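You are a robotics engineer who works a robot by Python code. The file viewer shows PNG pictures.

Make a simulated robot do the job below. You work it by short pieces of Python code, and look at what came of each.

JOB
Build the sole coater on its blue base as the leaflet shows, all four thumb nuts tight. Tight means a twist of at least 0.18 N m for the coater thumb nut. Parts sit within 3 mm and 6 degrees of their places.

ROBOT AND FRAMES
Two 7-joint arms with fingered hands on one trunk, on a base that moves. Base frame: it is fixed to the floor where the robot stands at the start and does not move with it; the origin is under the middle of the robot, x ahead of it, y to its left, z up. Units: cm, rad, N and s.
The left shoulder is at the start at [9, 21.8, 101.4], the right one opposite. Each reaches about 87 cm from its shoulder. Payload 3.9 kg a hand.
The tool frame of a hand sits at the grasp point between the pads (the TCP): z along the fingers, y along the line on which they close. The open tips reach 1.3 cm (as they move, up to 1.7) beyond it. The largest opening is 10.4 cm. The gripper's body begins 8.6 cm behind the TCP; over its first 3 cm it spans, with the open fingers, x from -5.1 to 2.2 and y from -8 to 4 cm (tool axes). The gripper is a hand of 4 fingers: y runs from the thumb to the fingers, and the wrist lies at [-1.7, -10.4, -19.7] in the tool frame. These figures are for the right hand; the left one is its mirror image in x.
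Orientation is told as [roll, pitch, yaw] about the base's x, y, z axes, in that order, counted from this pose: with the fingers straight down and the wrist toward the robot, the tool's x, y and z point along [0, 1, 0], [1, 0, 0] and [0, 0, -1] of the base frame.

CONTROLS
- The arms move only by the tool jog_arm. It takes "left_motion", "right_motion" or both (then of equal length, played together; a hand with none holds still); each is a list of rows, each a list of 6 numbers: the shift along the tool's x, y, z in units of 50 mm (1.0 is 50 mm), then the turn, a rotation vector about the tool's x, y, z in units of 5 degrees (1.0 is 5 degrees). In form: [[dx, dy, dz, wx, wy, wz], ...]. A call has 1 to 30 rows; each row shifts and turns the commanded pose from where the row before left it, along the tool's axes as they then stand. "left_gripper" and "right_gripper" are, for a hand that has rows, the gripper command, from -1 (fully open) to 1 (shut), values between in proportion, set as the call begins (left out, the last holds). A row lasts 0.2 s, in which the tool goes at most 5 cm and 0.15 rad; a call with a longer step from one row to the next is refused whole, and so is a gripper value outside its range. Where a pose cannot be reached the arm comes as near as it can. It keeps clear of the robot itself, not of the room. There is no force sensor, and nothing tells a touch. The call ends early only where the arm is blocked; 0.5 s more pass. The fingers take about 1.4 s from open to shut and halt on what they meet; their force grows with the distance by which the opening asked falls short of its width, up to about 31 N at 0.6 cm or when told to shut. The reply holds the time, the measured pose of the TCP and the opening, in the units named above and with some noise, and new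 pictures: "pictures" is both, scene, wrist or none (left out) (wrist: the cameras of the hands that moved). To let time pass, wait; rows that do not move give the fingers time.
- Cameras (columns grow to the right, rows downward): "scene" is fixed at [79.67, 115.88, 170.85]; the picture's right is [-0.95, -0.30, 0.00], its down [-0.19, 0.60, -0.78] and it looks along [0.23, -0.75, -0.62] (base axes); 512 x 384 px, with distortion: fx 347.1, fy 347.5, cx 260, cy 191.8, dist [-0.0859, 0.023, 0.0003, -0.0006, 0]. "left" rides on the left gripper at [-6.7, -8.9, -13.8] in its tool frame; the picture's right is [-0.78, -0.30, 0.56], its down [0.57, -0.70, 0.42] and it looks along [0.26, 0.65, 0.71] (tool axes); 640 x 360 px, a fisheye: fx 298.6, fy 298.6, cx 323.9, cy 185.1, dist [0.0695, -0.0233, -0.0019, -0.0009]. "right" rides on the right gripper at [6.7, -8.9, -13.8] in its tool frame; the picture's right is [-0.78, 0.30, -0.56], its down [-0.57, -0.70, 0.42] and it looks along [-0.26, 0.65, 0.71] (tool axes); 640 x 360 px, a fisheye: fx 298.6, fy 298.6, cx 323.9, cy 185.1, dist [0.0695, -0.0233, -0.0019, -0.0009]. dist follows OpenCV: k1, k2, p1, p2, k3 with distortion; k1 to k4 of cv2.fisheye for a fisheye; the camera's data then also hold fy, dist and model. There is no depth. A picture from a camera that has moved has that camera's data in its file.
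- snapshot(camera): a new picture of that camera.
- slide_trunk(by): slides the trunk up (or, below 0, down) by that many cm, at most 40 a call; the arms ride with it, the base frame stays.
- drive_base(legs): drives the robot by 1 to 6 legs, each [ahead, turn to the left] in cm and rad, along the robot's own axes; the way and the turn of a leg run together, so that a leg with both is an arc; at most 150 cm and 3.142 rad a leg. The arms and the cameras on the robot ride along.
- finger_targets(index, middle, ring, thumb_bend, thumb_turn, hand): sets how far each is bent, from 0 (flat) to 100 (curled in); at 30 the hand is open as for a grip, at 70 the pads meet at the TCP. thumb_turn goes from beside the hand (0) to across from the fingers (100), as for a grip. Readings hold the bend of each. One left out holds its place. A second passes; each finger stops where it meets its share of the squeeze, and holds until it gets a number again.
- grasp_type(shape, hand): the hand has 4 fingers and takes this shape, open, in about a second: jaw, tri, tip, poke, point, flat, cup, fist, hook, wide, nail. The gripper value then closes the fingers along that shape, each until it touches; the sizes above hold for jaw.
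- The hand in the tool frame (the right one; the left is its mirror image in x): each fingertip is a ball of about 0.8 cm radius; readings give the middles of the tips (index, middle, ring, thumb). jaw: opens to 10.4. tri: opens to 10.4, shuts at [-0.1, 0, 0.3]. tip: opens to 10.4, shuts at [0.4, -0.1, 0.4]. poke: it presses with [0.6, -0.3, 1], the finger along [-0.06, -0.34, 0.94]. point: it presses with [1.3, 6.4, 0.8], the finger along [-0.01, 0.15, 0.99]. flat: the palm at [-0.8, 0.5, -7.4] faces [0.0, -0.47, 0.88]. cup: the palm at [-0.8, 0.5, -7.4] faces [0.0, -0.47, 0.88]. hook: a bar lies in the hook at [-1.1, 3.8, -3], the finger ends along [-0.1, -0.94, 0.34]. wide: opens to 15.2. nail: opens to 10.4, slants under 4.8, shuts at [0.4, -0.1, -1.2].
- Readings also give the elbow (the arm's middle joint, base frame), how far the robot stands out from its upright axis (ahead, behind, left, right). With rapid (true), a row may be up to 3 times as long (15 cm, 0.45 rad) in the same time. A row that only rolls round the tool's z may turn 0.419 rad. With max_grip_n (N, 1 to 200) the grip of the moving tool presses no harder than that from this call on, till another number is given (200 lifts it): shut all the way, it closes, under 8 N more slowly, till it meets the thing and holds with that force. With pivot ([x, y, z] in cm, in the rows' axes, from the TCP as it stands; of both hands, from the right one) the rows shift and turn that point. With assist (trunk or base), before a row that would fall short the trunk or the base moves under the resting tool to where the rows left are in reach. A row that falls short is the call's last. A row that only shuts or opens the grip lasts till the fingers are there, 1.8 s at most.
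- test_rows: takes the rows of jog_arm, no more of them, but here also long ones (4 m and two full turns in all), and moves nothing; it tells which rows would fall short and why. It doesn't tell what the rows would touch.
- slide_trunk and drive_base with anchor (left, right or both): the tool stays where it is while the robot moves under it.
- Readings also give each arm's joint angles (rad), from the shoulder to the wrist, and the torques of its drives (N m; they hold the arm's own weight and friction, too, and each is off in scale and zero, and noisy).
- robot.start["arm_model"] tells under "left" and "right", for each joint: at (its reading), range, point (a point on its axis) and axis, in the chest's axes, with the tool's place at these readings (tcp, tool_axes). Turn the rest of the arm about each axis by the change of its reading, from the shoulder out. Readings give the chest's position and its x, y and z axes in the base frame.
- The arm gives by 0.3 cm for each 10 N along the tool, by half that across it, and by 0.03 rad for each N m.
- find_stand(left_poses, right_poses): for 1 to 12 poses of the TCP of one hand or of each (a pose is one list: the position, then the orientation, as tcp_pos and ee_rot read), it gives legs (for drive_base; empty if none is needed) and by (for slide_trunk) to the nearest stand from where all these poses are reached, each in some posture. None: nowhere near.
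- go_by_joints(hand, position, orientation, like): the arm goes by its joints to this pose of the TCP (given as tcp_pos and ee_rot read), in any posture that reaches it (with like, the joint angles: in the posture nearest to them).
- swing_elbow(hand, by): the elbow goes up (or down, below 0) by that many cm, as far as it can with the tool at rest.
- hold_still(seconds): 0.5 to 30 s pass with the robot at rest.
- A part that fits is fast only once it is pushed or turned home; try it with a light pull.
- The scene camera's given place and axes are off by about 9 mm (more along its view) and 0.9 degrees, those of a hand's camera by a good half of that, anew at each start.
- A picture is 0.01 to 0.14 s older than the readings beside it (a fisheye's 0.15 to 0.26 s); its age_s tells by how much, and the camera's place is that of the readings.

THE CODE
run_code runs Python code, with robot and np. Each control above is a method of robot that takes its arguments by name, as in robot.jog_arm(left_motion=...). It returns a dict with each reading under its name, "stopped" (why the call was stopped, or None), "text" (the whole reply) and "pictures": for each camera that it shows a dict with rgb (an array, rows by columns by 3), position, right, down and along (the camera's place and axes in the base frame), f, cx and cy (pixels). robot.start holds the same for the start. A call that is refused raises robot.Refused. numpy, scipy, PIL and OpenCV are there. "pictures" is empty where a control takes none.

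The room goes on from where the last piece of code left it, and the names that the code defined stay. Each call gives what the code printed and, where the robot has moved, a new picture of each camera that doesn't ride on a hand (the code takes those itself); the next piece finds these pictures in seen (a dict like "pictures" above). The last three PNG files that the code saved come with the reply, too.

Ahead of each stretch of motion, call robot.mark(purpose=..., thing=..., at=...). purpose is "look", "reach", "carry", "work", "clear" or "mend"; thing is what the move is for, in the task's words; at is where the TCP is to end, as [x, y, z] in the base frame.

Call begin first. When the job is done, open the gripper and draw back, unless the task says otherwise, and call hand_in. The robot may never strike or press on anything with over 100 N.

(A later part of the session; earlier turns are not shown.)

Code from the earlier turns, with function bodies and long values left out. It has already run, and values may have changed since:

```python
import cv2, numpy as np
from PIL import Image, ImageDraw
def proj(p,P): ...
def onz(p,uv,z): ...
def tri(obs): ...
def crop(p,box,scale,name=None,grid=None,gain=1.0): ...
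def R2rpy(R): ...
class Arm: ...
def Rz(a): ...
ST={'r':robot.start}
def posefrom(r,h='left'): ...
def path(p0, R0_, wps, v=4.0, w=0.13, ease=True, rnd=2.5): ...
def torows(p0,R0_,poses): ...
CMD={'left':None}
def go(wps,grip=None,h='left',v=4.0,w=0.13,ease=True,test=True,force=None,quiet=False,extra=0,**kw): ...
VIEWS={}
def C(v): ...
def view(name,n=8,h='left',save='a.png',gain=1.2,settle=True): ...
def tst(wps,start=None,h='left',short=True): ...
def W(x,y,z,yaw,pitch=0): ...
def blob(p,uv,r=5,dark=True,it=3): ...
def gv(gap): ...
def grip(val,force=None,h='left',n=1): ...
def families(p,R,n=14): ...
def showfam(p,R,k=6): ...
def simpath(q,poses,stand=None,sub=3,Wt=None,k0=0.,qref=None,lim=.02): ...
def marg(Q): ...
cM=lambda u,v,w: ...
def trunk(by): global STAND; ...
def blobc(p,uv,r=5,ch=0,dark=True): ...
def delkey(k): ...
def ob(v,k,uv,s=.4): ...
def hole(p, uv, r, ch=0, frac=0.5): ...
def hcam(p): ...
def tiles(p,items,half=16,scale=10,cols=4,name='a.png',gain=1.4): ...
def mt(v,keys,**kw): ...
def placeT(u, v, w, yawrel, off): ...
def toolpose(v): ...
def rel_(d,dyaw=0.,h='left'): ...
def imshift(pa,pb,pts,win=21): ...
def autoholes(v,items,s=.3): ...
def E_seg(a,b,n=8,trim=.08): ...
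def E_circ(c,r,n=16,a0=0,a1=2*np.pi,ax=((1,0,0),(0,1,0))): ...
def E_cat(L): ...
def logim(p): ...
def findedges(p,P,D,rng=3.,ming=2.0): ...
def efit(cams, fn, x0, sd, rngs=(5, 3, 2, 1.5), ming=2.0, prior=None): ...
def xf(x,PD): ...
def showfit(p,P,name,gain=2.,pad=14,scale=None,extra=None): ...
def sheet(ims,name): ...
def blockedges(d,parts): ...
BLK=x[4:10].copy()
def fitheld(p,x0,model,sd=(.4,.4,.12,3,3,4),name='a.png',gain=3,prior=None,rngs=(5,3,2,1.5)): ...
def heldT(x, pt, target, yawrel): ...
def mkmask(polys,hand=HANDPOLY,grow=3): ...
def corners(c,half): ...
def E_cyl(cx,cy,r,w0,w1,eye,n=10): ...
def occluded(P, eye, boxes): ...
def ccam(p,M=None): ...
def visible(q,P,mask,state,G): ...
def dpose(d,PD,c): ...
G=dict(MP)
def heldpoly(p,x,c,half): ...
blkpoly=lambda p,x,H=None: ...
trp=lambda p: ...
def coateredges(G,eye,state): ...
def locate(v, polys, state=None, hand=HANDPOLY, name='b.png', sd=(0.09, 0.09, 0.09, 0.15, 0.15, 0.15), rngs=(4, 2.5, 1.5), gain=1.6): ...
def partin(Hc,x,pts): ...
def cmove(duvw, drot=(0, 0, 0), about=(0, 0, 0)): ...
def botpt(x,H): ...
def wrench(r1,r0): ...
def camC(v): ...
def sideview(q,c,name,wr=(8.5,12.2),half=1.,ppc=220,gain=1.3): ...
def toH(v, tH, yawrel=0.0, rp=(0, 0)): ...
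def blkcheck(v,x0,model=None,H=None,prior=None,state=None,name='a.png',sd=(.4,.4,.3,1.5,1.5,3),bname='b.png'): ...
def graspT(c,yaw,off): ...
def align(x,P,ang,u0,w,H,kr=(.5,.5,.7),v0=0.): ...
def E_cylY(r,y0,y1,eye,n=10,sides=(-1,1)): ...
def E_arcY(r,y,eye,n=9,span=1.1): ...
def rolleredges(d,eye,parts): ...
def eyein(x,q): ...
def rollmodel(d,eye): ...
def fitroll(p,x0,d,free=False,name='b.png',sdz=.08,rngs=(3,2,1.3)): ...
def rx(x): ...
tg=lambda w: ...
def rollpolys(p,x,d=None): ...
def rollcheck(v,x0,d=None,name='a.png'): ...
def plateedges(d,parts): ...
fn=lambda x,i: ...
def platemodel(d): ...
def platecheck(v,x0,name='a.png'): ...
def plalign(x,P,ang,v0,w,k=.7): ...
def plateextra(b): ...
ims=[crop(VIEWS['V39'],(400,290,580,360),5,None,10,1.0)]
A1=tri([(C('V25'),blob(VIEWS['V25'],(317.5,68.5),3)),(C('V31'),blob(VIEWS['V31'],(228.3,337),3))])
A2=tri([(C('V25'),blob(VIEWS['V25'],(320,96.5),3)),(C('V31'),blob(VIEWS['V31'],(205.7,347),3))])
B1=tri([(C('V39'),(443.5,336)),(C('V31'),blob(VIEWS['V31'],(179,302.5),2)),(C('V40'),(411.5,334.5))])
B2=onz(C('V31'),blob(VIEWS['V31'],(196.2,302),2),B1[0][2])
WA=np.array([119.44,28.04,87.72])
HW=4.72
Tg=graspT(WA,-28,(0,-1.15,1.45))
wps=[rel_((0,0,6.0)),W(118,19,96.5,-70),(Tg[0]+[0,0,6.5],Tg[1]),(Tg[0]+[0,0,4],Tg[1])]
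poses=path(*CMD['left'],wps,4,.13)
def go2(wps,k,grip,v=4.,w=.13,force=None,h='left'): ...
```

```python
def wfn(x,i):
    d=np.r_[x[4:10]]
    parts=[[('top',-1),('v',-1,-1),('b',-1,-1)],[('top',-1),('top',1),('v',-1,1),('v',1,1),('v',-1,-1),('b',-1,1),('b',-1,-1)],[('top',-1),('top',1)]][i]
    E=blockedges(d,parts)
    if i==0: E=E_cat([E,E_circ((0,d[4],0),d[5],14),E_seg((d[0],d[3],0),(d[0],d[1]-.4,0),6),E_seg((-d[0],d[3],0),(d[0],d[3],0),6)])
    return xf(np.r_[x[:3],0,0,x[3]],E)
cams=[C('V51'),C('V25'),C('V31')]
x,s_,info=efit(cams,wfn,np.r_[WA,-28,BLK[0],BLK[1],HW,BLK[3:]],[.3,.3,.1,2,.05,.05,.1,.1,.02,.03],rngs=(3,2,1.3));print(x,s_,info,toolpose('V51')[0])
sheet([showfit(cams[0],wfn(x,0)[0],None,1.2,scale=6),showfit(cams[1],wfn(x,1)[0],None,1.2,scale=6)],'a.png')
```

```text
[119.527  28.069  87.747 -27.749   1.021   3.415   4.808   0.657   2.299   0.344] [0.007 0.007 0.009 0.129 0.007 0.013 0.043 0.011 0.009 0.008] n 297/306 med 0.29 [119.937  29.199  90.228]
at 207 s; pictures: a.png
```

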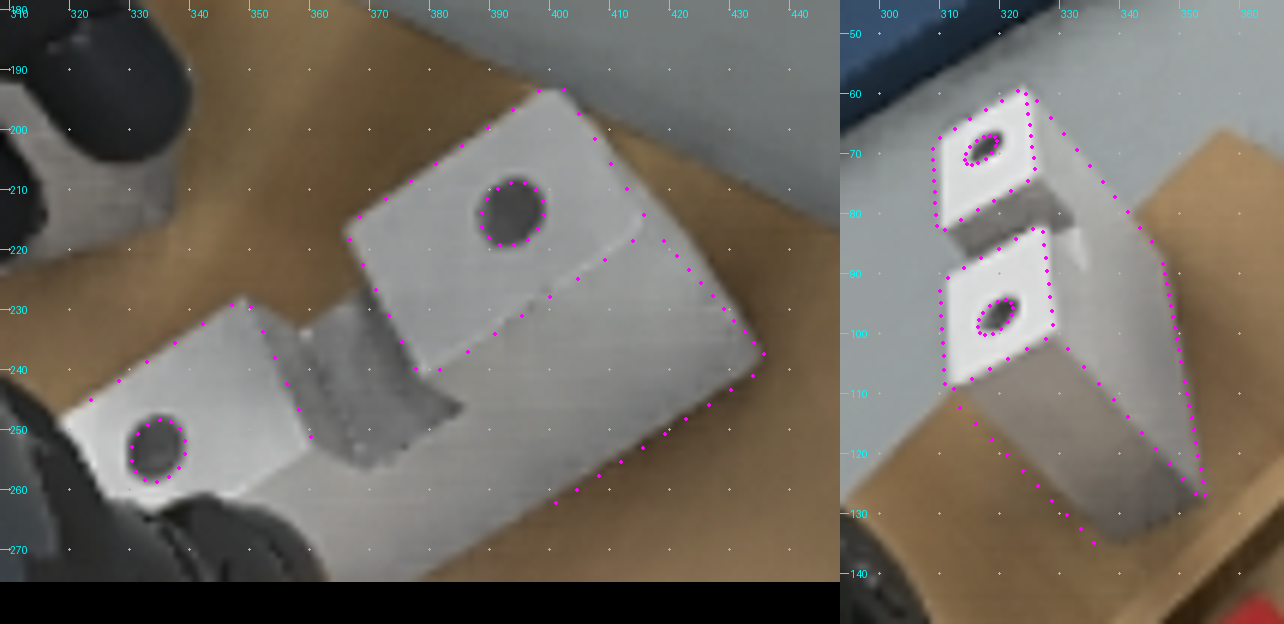

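```python
WBK=np.array([1.0,3.39,4.75,.655,2.297,.345])
Tg=graspT([119.53,28.07,87.75],-27.5,(0,-1.15,1.45))
r=go([(Tg[0]+[0,-.08,.12],Tg[1])],v=1.6)
r=grip(1,force=16)
p=view('V52',8)
def wmodel(d):
    T_,L_,H_,S_,hy,hr=d
    return E_cat([E_seg((-T_+.25,-L_,0),(T_-.25,-L_,0),6),E_seg((-T_,-S_,0),(T_,-S_,0),6),E_seg((T_,-S_,0),(T_,-L_+.2,0),8),E_seg((-T_,-S_,0),(-T_,-L_+.2,0),8),E_circ((0,-hy,0),hr,16),
      E_seg((-T_,-L_+.25,-H_),(-T_,0,-H_),10),E_seg((-T_*.3,S_,0),(T_,S_,0),5),E_seg((-T_+.1,-L_+.0,-.3),(-T_+.1,-L_+.0,-H_),10)])
wm=wmodel(WBK)
t,R=toolpose('V52');c=Rz(np.radians(27.75))@(np.array([119.53,28.07,87.75])-t);print(c)
xw=fitheld(p,np.r_[c,0,0,0],wm,name='b.png',gain=1.3)
```

```text
t 208.2 rows 4 tcp [120.05, 29.19, 86.26] [  0.1  -0.2 -28. ] err [-0.01  0.18 -0.16] gap 3.82 q [-0.342, 0.761, -0.319, 2.035, -0.084, -1.269, 1.431] elbow [111.78, 70.12, 110.09]
t 210.1 gap 1.32 tips [[-0.82, 1.29, 0.41], [1.05, 1.25, 0.42], [3.02, -0.65, -6.07], [0.02, -1.9, 0.36]] bend [66.0, 66.0, 99.0, 63.0, 100.0] tcp [120.06, 29.23, 86.24] None
[ 0.045 -1.212  1.41 ]
held [ 0.062 -1.209  1.549 -1.033  5.823  2.372] [0.051 0.017 0.058 0.558 0.401 1.019] n 47/69 med 0.70
at 211 s; pictures: scene, a.png, b.png
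```

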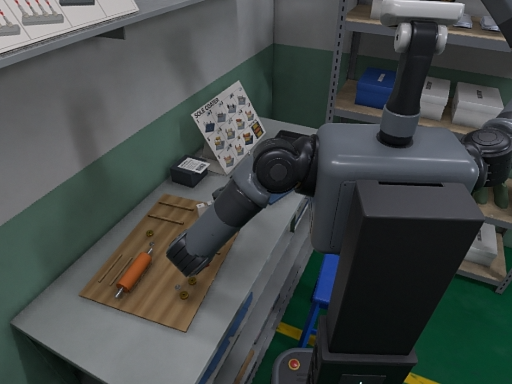

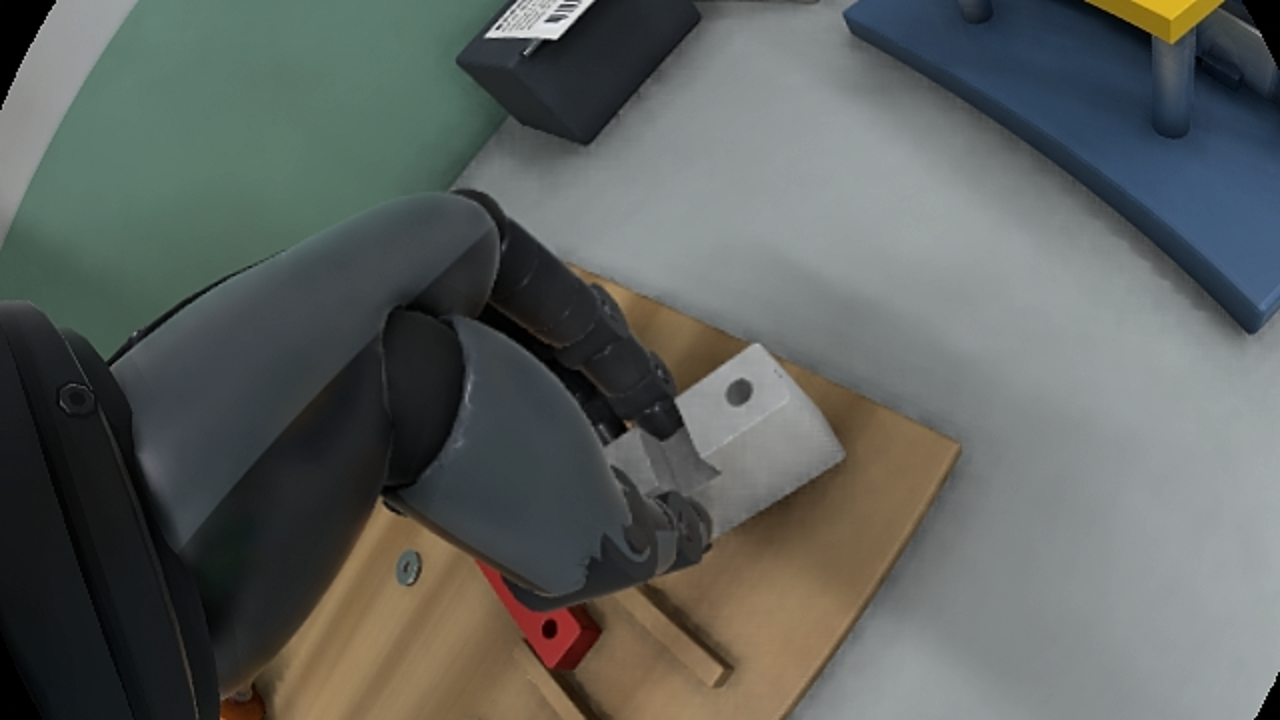

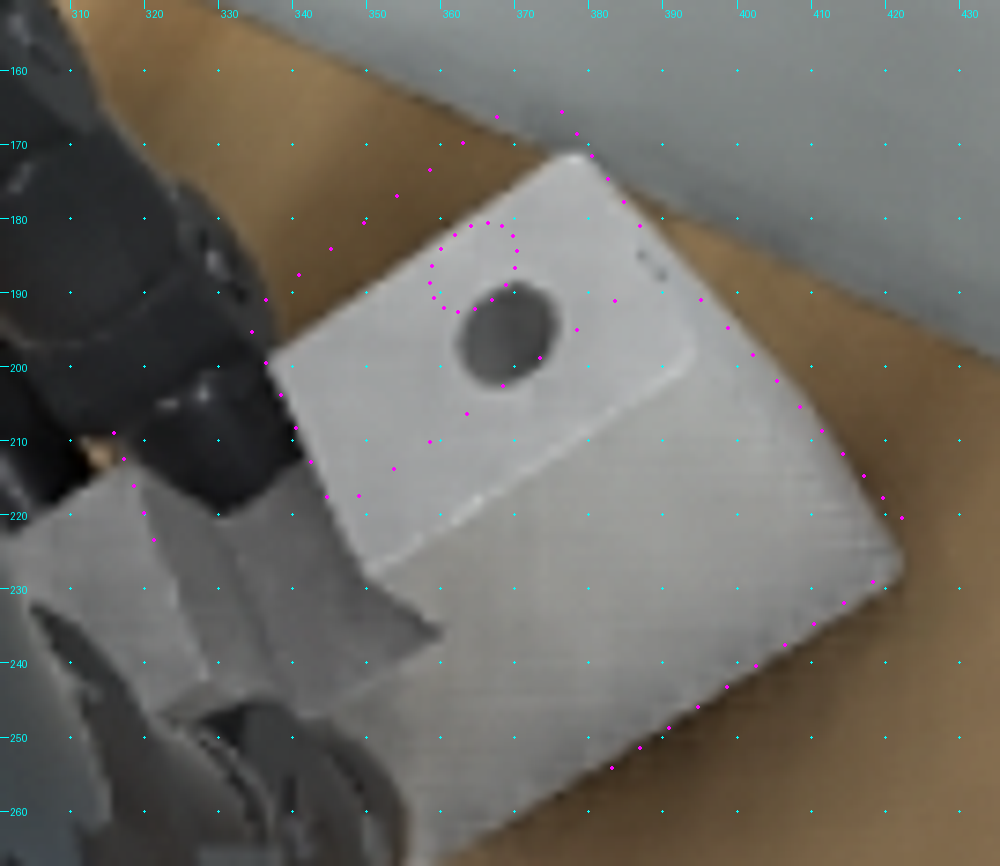

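```python
def winit(p,uv,z,hy):
    c=onz(hcam(p),blob(p,uv,5),z);return np.r_[c[0],c[1]+hy,z,0,0,0]
x0=winit(VIEWS['V52'],(369,195.5),1.45,WBK[4]);print(x0)
xw=fitheld(VIEWS['V52'],x0,wm,name='b.png',gain=1.3,rngs=(4,2.5,1.5,1.2))
```

```text
[-0.429 -1.269  1.45   0.     0.     0.   ]
held [-0.325 -1.161  1.419 -0.457 -1.366 -0.852] [0.028 0.012 0.041 0.393 0.19  0.511] n 66/69 med 0.15
at 211 s; pictures: b.png
```

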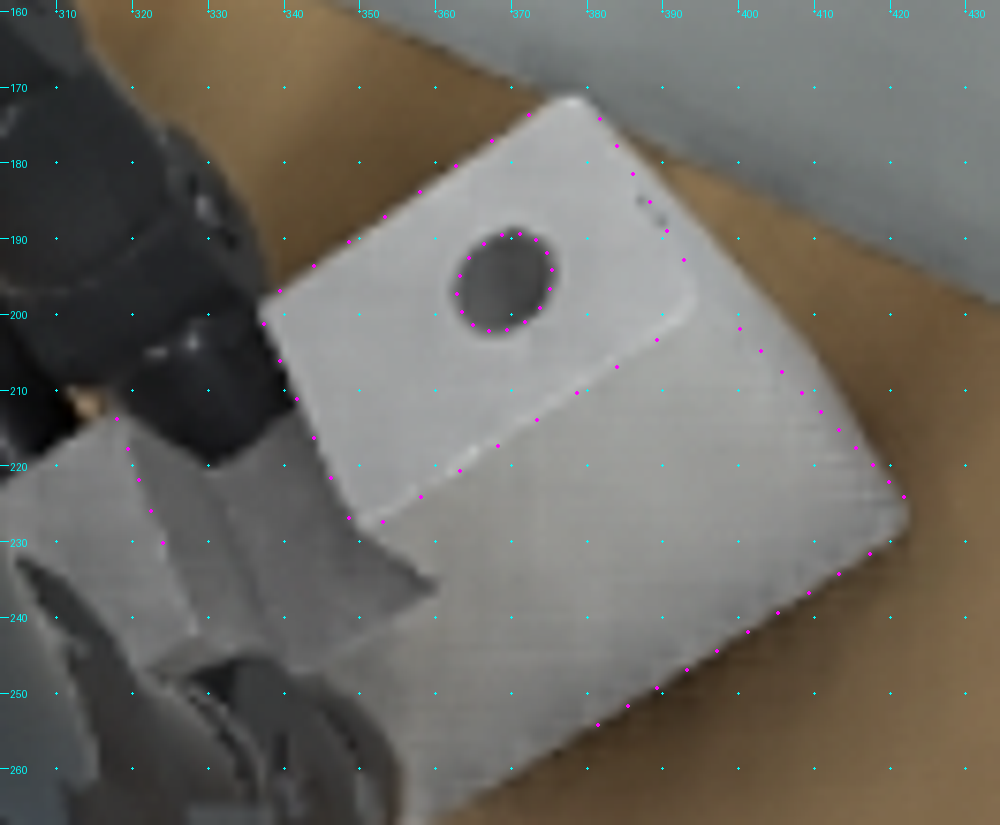

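```python
def tang(cx,cy,r,eye,sg):
    d=np.array([cx-eye[0],cy-eye[1]]);L=np.linalg.norm(d);d/=L;s=min(r/L,.99)
    return np.array([cx,cy])+r*(sg*np.array([-d[1],d[0]])*np.sqrt(1-s*s)-d*s)
def wmodel(d,eye=(-8.6,-5.5),rc=.2,both=False,near=True):
    T_,L_,H_,S_,hy,hr=d;t=tang(T_-rc,-L_+rc,rc,eye,-1)
    E=[E_seg((-T_,-S_,0),(T_,-S_,0),8),E_seg((T_,-S_,0),(T_,-L_+rc,0),10),E_circ((0,-hy,0),hr,18),
      E_seg((-T_,-L_+rc,-H_),(-T_,.6,-H_),12),E_seg((-T_*.3,S_,0),(T_,S_,0),5),E_seg((t[0],t[1],0),(t[0],t[1],-H_),10),E_seg((-T_+rc,-L_,-H_),(T_-rc,-L_,-H_),6)]
    if both: E+=[E_circ((0,hy,0),hr,18),E_seg((T_,S_,0),(T_,L_-.5,0),8)]
    return E_cat(E)
def w25(d,eye,rc=.2):
    T_,L_,H_,S_,hy,hr=d;E=[]
    for s_ in(-1,1):
        E+=[E_seg((-T_+rc,s_*L_,0),(T_-rc,s_*L_,0),5),E_seg((-T_,s_*S_,0),(T_,s_*S_,0),6),E_seg((T_,s_*S_,0),(T_,s_*(L_-rc),0),7),E_seg((-T_,s_*S_,0),(-T_,s_*(L_-rc),0),7),E_circ((0,s_*hy,0),hr,12)]
    return E_cat(E)
def eyeof(q,x): return (Rz(-np.radians(x[3]))@(q['position']-x[:3]))[:2]
def wfn(x,i):
    d=np.r_[x[4:6],x[2]-83.0,x[6:9]];e=eyeof(cams[i],x)
    return xf(np.r_[x[:3],0,0,x[3]],wmodel(d,e,both=True) if i==0 else w25(d,e))
cams=[C('V51'),C('V25'),C('V31')]
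x,s_,info=efit(cams,wfn,np.r_[119.53,28.07,87.75,-27.7,WBK[:2],WBK[3:]],[.3,.3,.1,2,.05,.05,.1,.02,.03],rngs=(2,1.3));print(x,s_,info)
im0=showfit(cams[0],wfn(x,0)[0],None,1.2,scale=6)
# V51 alone, tilt free
d0=np.r_[x[4:6],x[2]-83,x[6:9]]
y,s_,info=efit(cams[:1],lambda y,i:xf(y,wmodel(d0,eyeof(cams[0],x),both=True)),np.r_[x[:3],0,0,x[3]],[.3,.3,.3,3,3,3],rngs=(2,1.3));print('V51 free',y,s_,info)
y,s_,info=efit(cams[:1],lambda y,i:xf(y,wmodel(d0,eyeof(cams[0],x))),np.r_[x[:3],0,0,x[3]],[.3,.3,.3,3,3,3],rngs=(2,1.3));print('V51 free, held model',y,s_,info)
wm=wmodel(d0)
xw2=fitheld(VIEWS['V52'],xw,wm,name=None,rngs=(2.5,1.5,1.2))
sheet([im0,showfit(hcam(VIEWS['V52']),xf(xw2,wm)[0],None,1.3,scale=6)],'a.png')
print(np.degrees(R2rpy(toolpose('V52')[1])))
```

```text
[119.558  28.064  87.74  -27.863   1.006   3.412   0.658   2.302   0.354] [0.008 0.006 0.009 0.156 0.008 0.01  0.01  0.008 0.006] n 243/243 med 0.23
V51 free [119.548  28.069  87.772  -0.012  -0.325 -27.993] [0.027 0.007 0.04  0.196 0.213 0.194] n 95/95 med 0.07
V51 free, held model [119.542  28.071  87.779  -0.003  -0.364 -27.924] [0.045 0.012 0.067 0.223 0.278 0.449] n 69/69 med 0.07
held [-0.276 -1.134  1.353  0.285 -1.121 -0.407] [0.039 0.014 0.047 0.194 0.26  0.411] n 69/69 med 0.09
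[  0.009  -0.155 -27.809]
at 211 s; pictures: a.png
```

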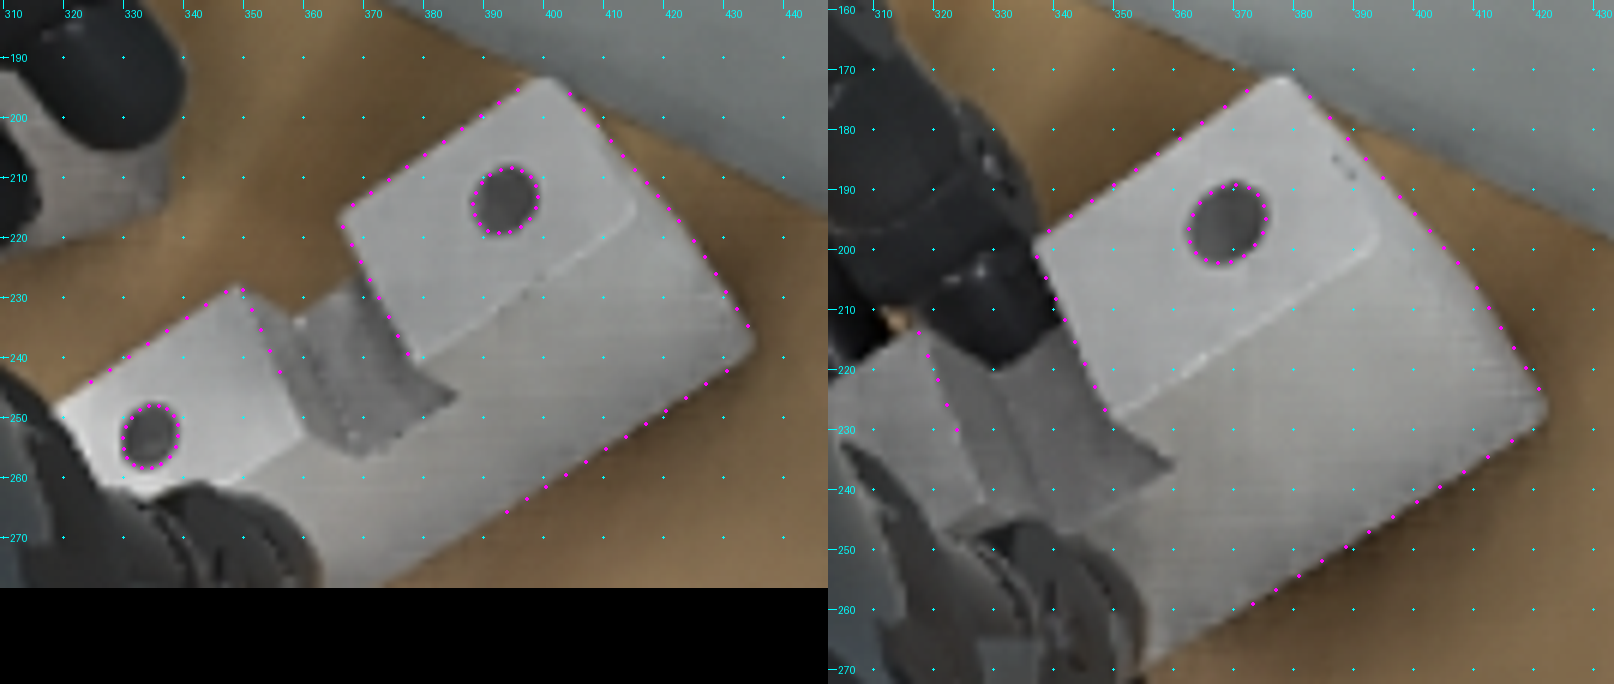

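```python
WBK=d0.copy();HW=WBK[2]
def wcheck(v,x0,z=1.40,name='a.png',bname='b.png',sdz=.04,state=None):
    p=VIEWS[v];pr=np.r_[x0[:2],z,x0[3:]]
    x=fitheld(p,x0,wm,name=name,sd=(.4,.4,sdz,1.5,1.5,3),prior=pr,gain=1.2,rngs=(4,2.5,1.5,1.2))
    Hc=locate(v,[blkpoly(p,x,HW)],state,name=bname);P,ang=partin(Hc,x,[(0,-WBK[4],-HW),(0,WBK[4],-HW),(0,0,0)])
    print('bottom centre',P[:2].mean(0),'top centre',P[2],'angles',ang,'hand',Hc[0]);return x,P,ang
xw=fitheld(VIEWS['V52'],xw2,wm,name=None,sd=(.4,.4,.04,1.5,1.5,3),prior=np.r_[xw2[:2],1.40,xw2[3:]],rngs=(2,1.2))
T=heldT(xw,(0,0,-HW),cM(G['sa'],0,12.8),0)
wps=[rel_((0,0,4)),W(121,19,98,-28),(T[0]+[0,3,1.6],T[1]),(T[0]+[0,0,1.4],T[1]),T]
print(T[0],tst(wps))
robot.mark(purpose='carry',thing='first white block',at=list((T[0]-[0,0,8.3]).round(1)))
r=go(wps,v=4)
p=view('V53',8,save='c.png')
xw,P,ang=wcheck('V53',xw)
```

```text
held [-0.296 -1.14   1.38   0.348 -1.213 -0.372] [0.03  0.01  0.032 0.174 0.228 0.406] n 69/69 med 0.10
[121.248  -0.28   99.931] ok
t 213.3 rows 11 tcp [121.07, 0.02, 99.77] [ -0.1   1.  -27.8] err [-0.18  0.3  -0.16] gap 1.29 q [0.702, 0.578, -0.503, 1.274, 0.215, -1.484, 1.26] elbow [111.83, 40.74, 114.49]
held [-0.267 -1.213  1.36   2.49  -0.639 -0.011] [0.031 0.01  0.032 0.227 0.248 0.401] n 66/69 med 0.18
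base shift [-0.036  0.067  0.019 -0.01   0.021 -0.006] sd [0.037 0.026 0.069 0.121 0.134 0.132] n 37/37 med 0.11
bottom centre [ 8.394  0.204 12.633] top centre [ 8.414  0.02  17.369] angles [ 2.222  0.254 -0.107] hand [ 8.662  1.226 16.   ]
at 214 s; pictures: scene, c.png, a.png, b.png
```

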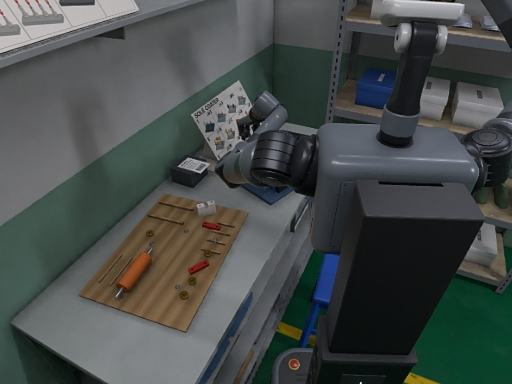

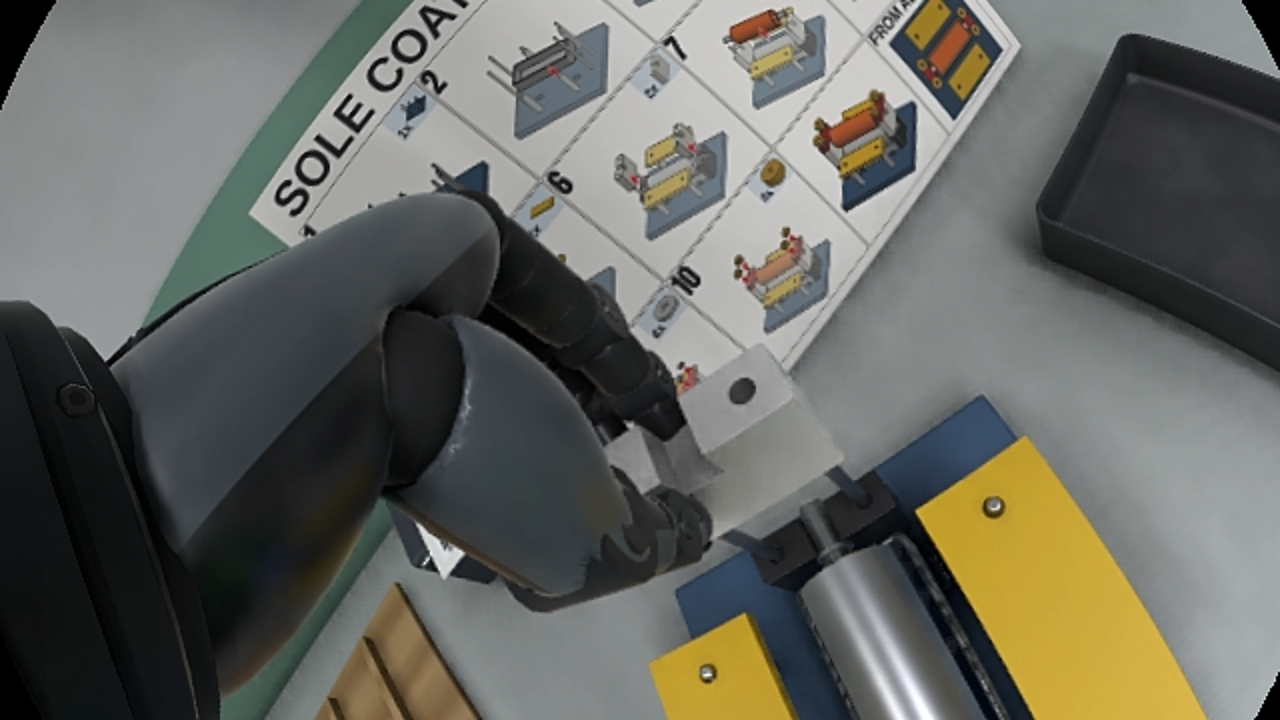

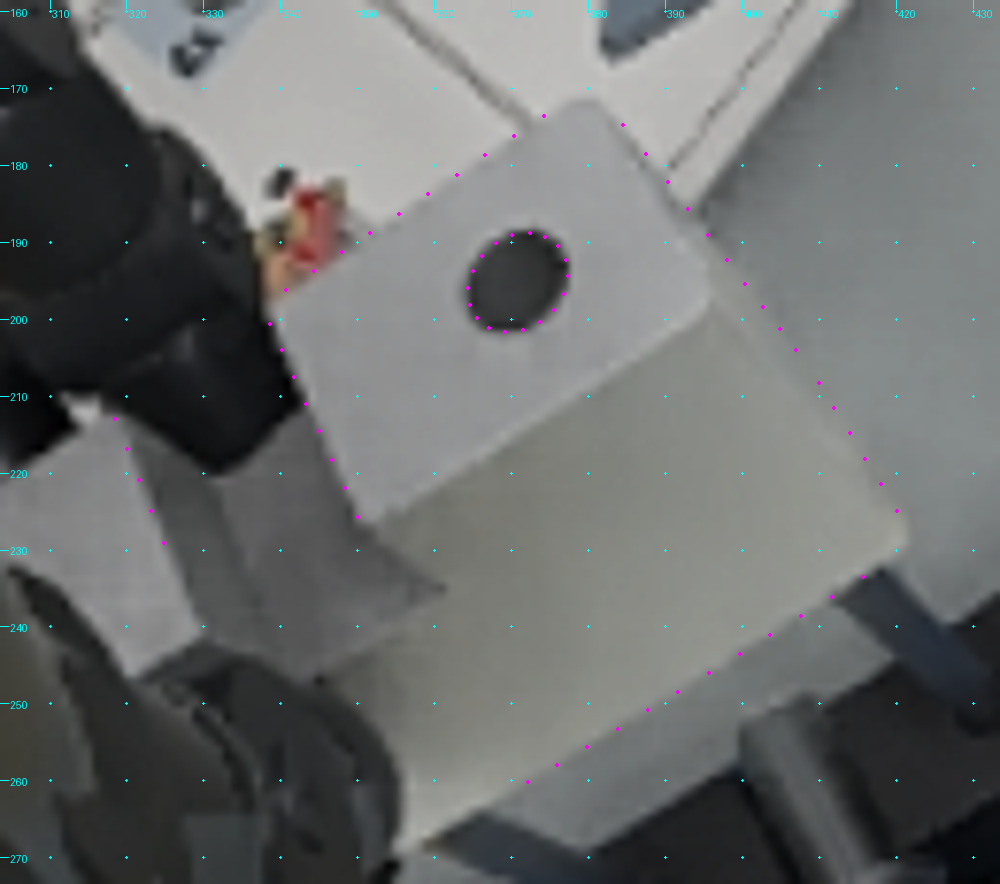

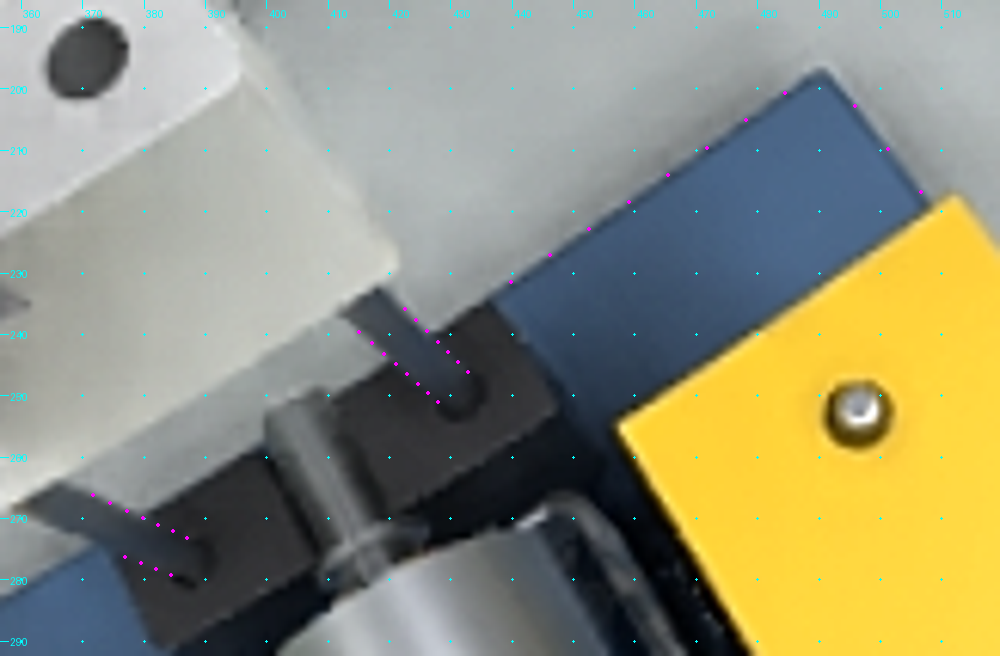

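```python
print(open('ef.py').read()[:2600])
def enh(p,box,scale,pts=None,lo=110,hi=185,sat=3):
    a_=p['rgb'][box[1]:box[3],box[0]:box[2]].astype(float);m=a_.mean(2,keepdims=True);a_=m+(a_-m)*sat
    im=Image.fromarray(np.clip((a_-lo)/(hi-lo)*255,0,255).astype(np.uint8)).resize(((box[2]-box[0])*scale,(box[3]-box[1])*scale),Image.BICUBIC)
    if pts is not None:
        d=ImageDraw.Draw(im)
        for u,v in (pts-box[:2]+.5)*scale: d.ellipse([u-1.5,v-1.5,u+1.5,v+1.5],fill=(255,0,255))
    return im
T_,L_=WBK[:2]
wm_old=wm
wm=E_cat([wmodel(WBK),E_seg((-T_,-WBK[3]-.5,0),(-T_,-L_+.2,0),8)])
xw,P,ang=wcheck('V53',xw,name=None,bname=None)
enh(VIEWS['V53'],np.array([310,160,435,280]),8,proj(hcam(VIEWS['V53']),xf(xw,wm)[0]),90,175).save('a.png')
```

```text
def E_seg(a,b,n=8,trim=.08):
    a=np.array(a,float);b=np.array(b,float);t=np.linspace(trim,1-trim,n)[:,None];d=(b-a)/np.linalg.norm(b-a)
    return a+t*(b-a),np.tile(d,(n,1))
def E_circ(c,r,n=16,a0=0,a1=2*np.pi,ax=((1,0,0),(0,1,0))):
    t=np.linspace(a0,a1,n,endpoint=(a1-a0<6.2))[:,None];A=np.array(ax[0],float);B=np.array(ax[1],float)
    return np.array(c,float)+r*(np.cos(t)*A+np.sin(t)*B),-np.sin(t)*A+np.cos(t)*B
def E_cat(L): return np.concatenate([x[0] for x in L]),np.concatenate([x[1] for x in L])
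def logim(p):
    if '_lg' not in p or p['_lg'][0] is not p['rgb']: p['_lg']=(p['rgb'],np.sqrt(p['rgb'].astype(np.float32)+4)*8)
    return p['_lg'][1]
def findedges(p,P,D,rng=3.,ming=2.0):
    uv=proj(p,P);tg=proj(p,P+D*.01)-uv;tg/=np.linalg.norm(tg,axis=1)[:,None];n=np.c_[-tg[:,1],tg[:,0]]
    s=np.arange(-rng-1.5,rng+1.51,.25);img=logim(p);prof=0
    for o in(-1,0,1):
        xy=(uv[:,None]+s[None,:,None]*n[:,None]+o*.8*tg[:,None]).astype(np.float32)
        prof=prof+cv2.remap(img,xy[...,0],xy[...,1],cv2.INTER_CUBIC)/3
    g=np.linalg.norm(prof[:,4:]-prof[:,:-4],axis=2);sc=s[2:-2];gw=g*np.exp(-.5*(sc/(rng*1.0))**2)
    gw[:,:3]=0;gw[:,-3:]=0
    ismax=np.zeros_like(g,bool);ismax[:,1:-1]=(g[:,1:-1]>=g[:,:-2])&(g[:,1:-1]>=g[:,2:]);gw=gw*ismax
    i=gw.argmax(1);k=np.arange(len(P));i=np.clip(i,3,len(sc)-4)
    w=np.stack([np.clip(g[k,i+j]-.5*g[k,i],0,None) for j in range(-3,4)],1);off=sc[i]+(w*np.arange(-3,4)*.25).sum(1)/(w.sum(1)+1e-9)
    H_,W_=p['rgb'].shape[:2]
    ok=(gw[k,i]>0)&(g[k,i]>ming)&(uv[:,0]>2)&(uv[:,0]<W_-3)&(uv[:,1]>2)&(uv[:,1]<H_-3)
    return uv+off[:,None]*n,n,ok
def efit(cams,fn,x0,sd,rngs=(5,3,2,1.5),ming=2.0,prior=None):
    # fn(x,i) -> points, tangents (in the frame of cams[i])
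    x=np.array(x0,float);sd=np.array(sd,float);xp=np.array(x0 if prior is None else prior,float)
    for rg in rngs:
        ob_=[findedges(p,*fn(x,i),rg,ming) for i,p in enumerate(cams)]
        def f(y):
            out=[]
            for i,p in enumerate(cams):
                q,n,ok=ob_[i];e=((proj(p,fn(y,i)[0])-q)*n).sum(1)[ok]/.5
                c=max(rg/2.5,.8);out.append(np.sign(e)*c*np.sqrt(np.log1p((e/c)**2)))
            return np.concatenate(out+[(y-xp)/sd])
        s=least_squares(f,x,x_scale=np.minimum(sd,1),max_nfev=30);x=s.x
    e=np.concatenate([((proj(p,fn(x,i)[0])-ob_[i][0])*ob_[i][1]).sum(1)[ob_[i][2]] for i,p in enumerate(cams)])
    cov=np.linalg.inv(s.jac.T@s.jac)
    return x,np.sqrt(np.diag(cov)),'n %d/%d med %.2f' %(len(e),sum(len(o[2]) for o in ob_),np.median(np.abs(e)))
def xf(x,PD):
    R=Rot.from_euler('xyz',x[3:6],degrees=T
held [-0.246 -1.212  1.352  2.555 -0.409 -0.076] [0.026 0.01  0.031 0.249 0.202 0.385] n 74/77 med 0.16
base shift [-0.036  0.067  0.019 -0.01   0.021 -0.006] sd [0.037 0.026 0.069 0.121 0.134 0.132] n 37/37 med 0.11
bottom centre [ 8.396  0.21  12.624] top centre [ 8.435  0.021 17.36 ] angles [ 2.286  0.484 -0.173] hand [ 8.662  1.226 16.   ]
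at 214 s; pictures: a.png
```

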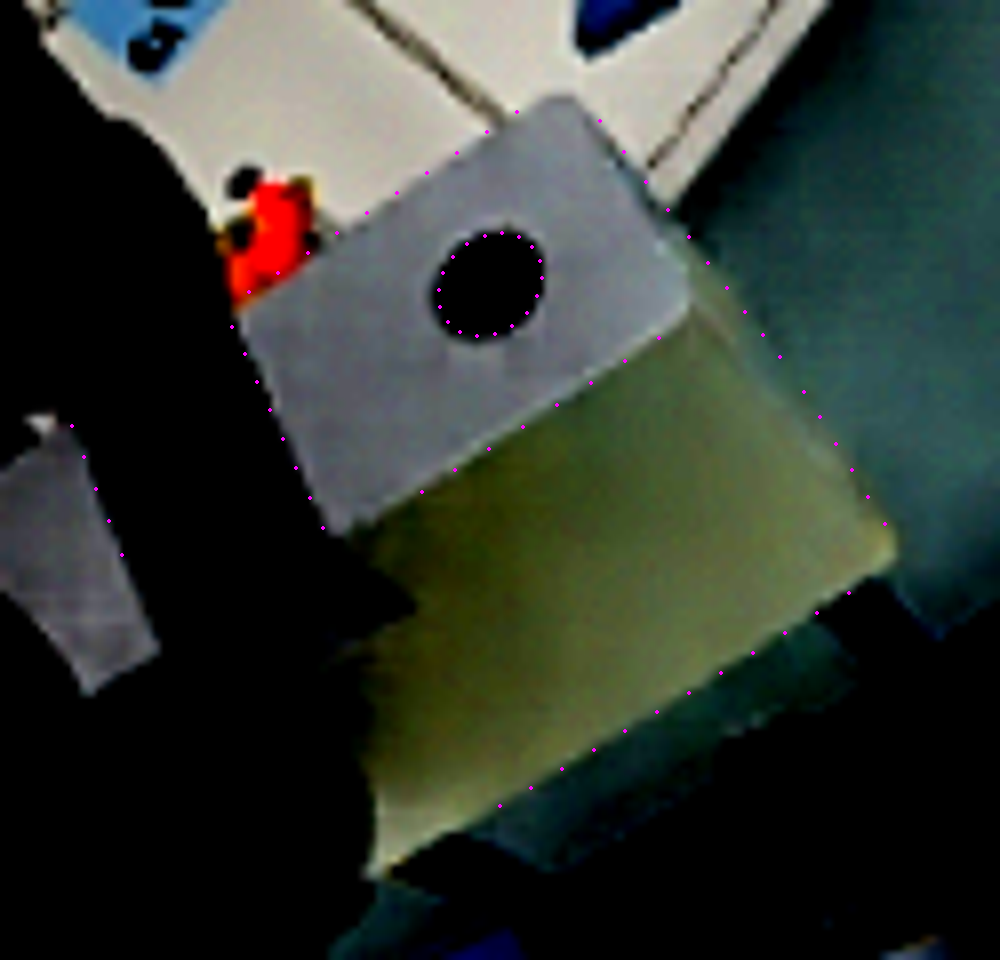

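```python
r0=ST['r']
T1=align(xw,P,ang,G['sa'],12.2,HW,kr=(.9,.5,.7));T2=align(xw,P,ang,G['sa'],10.95,HW,kr=(.9,.5,.7))
r=go([T1,T2],v=.35)
p=view('V54',8,save=None)
xw,P,ang=wcheck('V54',xw);print(wrench(ST['r'],r0))
```

```text
t 215.7 rows 7 tcp [121.26, -0.3, 98.16] [ -2.5   1.  -27.7] err [-0.18  0.18 -0.06] gap 1.35 q [0.674, 0.569, -0.496, 1.257, 0.204, -1.419, 1.285] elbow [111.8, 41.5, 113.68]
held [-0.175 -1.266  1.355  3.07   0.753  1.432] [0.026 0.01  0.031 0.236 0.205 0.386] n 76/77 med 0.17
base shift [ 0.002 -0.044  0.03  -0.077 -0.005  0.013] sd [0.046 0.025 0.075 0.124 0.139 0.143] n 23/24 med 0.15
bottom centre [ 8.697 -0.013 11.052] top centre [ 8.848 -0.061 15.79 ] angles [0.631 1.81  1.598] hand [ 8.994  1.146 14.379]
[ 0.433 -1.417 -0.722]
at 216 s; pictures: scene, a.png, b.png
```

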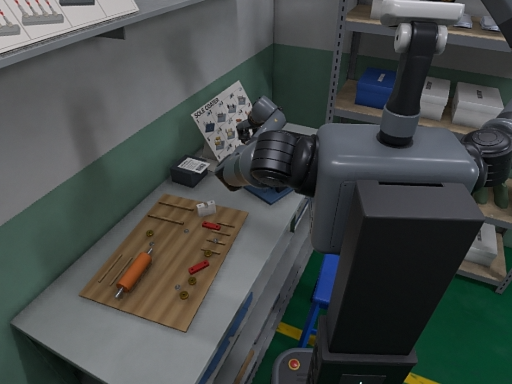

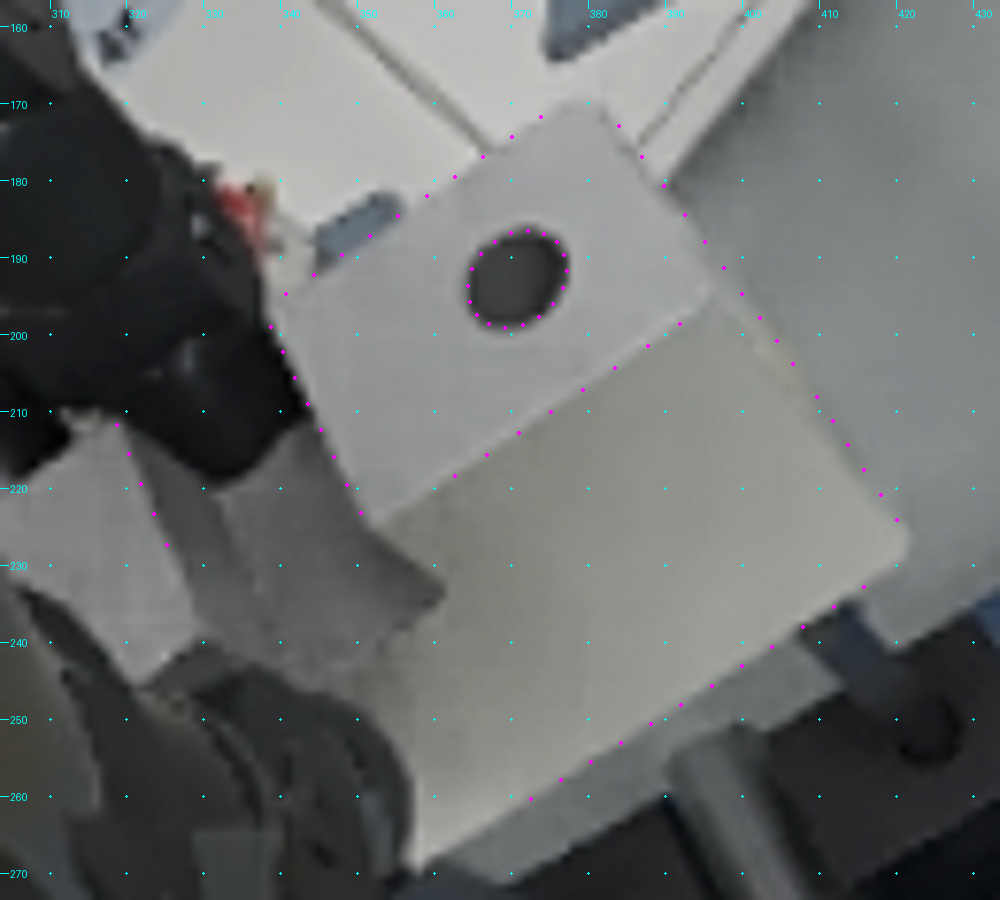

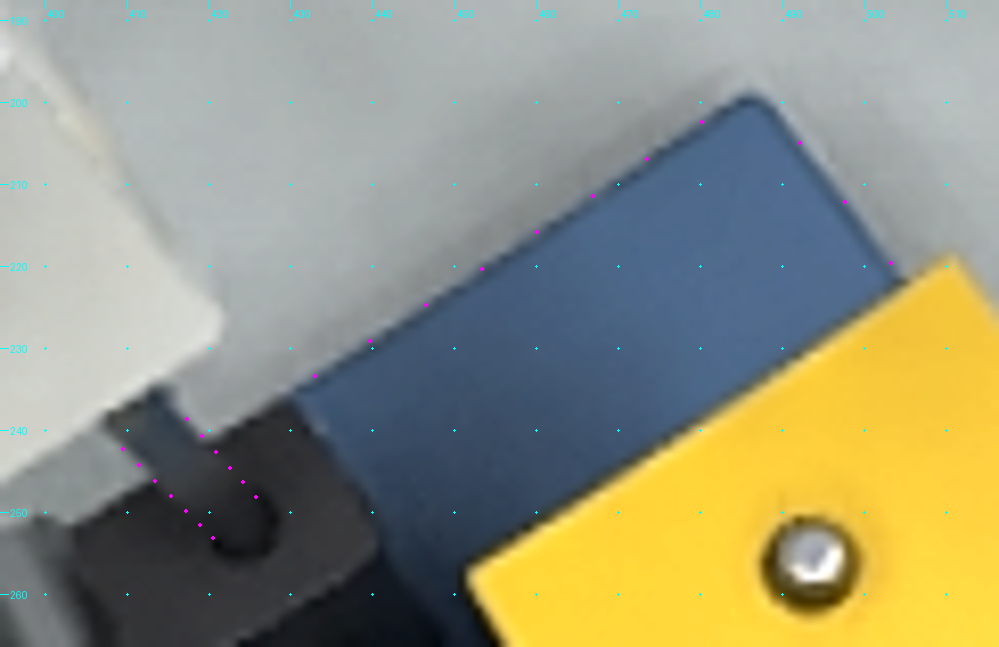

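```python
r0=ST['r']
T2=align(xw,P,ang,G['sa'],10.82,HW,kr=(.7,.75,.8))
r=go([T2],v=.2,w=.02)
p=view('V55',8,save=None)
xw,P,ang=wcheck('V55',xw);print(wrench(ST['r'],r0),ST['r']['left_fingertips'])
```

```text
t 217.1 rows 3 tcp [121.33, -0.15, 97.95] [ -3.   -0.4 -28.9] err [-0.07  0.27 -0.03] gap 1.33 q [0.648, 0.578, -0.499, 1.285, 0.187, -1.393, 1.286] elbow [111.86, 42.02, 113.47]
held [-0.278 -1.224  1.356  2.38  -0.641  0.298] [0.026 0.01  0.031 0.2   0.198 0.377] n 73/77 med 0.14
base shift [ 0.047  0.016  0.025 -0.007 -0.039  0.031] sd [0.044 0.024 0.071 0.122 0.139 0.14 ] n 24/25 med 0.14
bottom centre [ 8.715  0.021 10.858] top centre [ 8.639  0.071 15.597] angles [-0.586 -0.936 -0.802] hand [ 8.947  1.218 14.181]
[-0.131  0.21   0.132] [[-0.8, 1.33, 0.39], [1.14, 1.25, 0.32], [2.95, -0.38, -6.54], [0.0, -1.76, 0.32]]
at 218 s; pictures: scene, a.png, b.png
```

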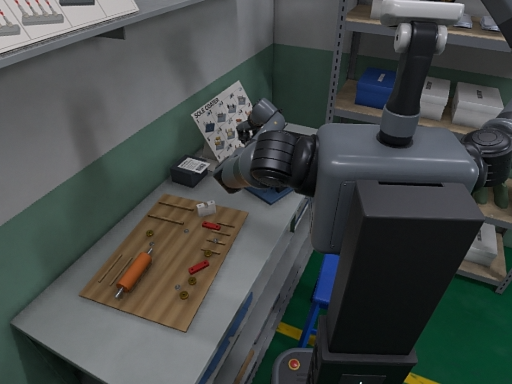

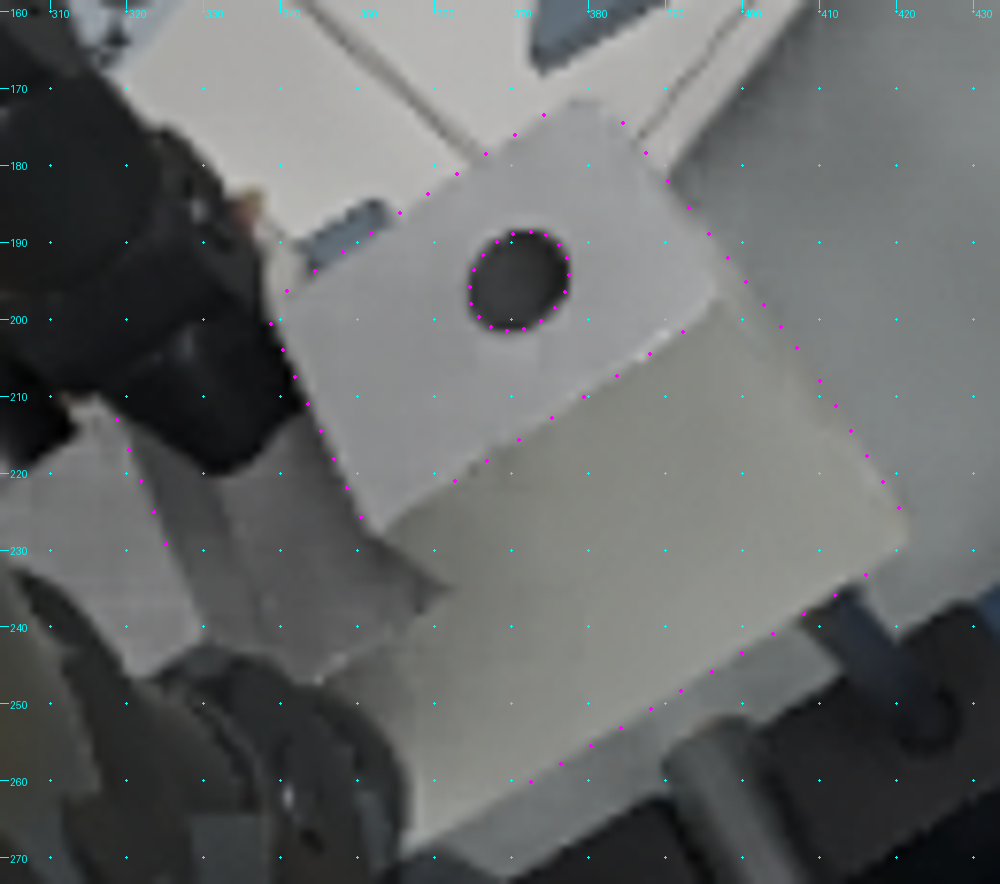

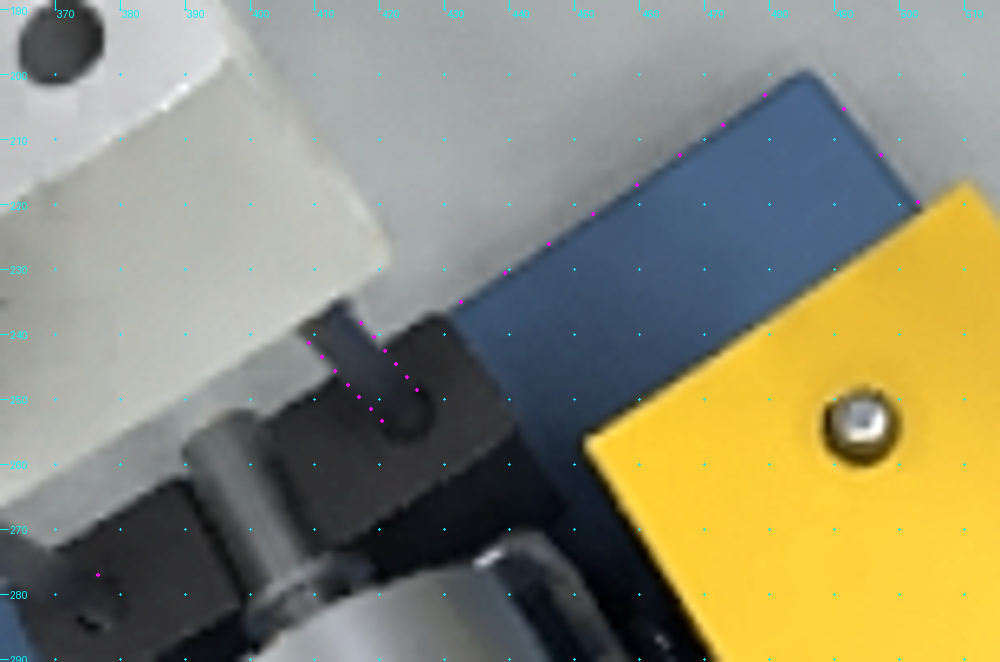

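```python
r0=ST['r'];b=botpt(xw,HW)
T1=cmove((-.03,-.02,-.2),(.25,.35,.35),b);T2=cmove((-.03,-.02,-.8),(.25,.35,.35),b)
r=go([T1,T2],v=.22,w=.02)
p=view('V56',8,save=None)
xw,P,ang=wcheck('V56',xw,sdz=.2);print(wrench(ST['r'],r0),ST['r']['left_fingertips'])
```

```text
t 219.1 rows 5 tcp [121.28, -0.12, 97.09] [ -2.6   0.1 -28.2] err [-0.09  0.32 -0.1 ] gap 1.39 q [0.653, 0.567, -0.506, 1.258, 0.183, -1.386, 1.293] elbow [111.62, 41.51, 113.22]
held [-0.251 -1.211  1.289  2.417 -0.605  0.493] [0.032 0.013 0.043 0.199 0.205 0.37 ] n 77/77 med 0.13
base shift [-0.004  0.08   0.036 -0.024 -0.013  0.003] sd [0.045 0.024 0.072 0.126 0.14  0.142] n 21/21 med 0.04
bottom centre [ 8.714 -0.004  9.917] top centre [ 8.67   0.009 14.657] angles [-0.151 -0.528 -0.023] hand [ 8.931  1.158 13.315]
[-0.737  0.217 -0.112] [[-0.8, 1.33, 0.39], [1.14, 1.25, 0.32], [2.95, -0.38, -6.54], [0.0, -1.76, 0.32]]
at 220 s; pictures: scene, a.png, b.png
```

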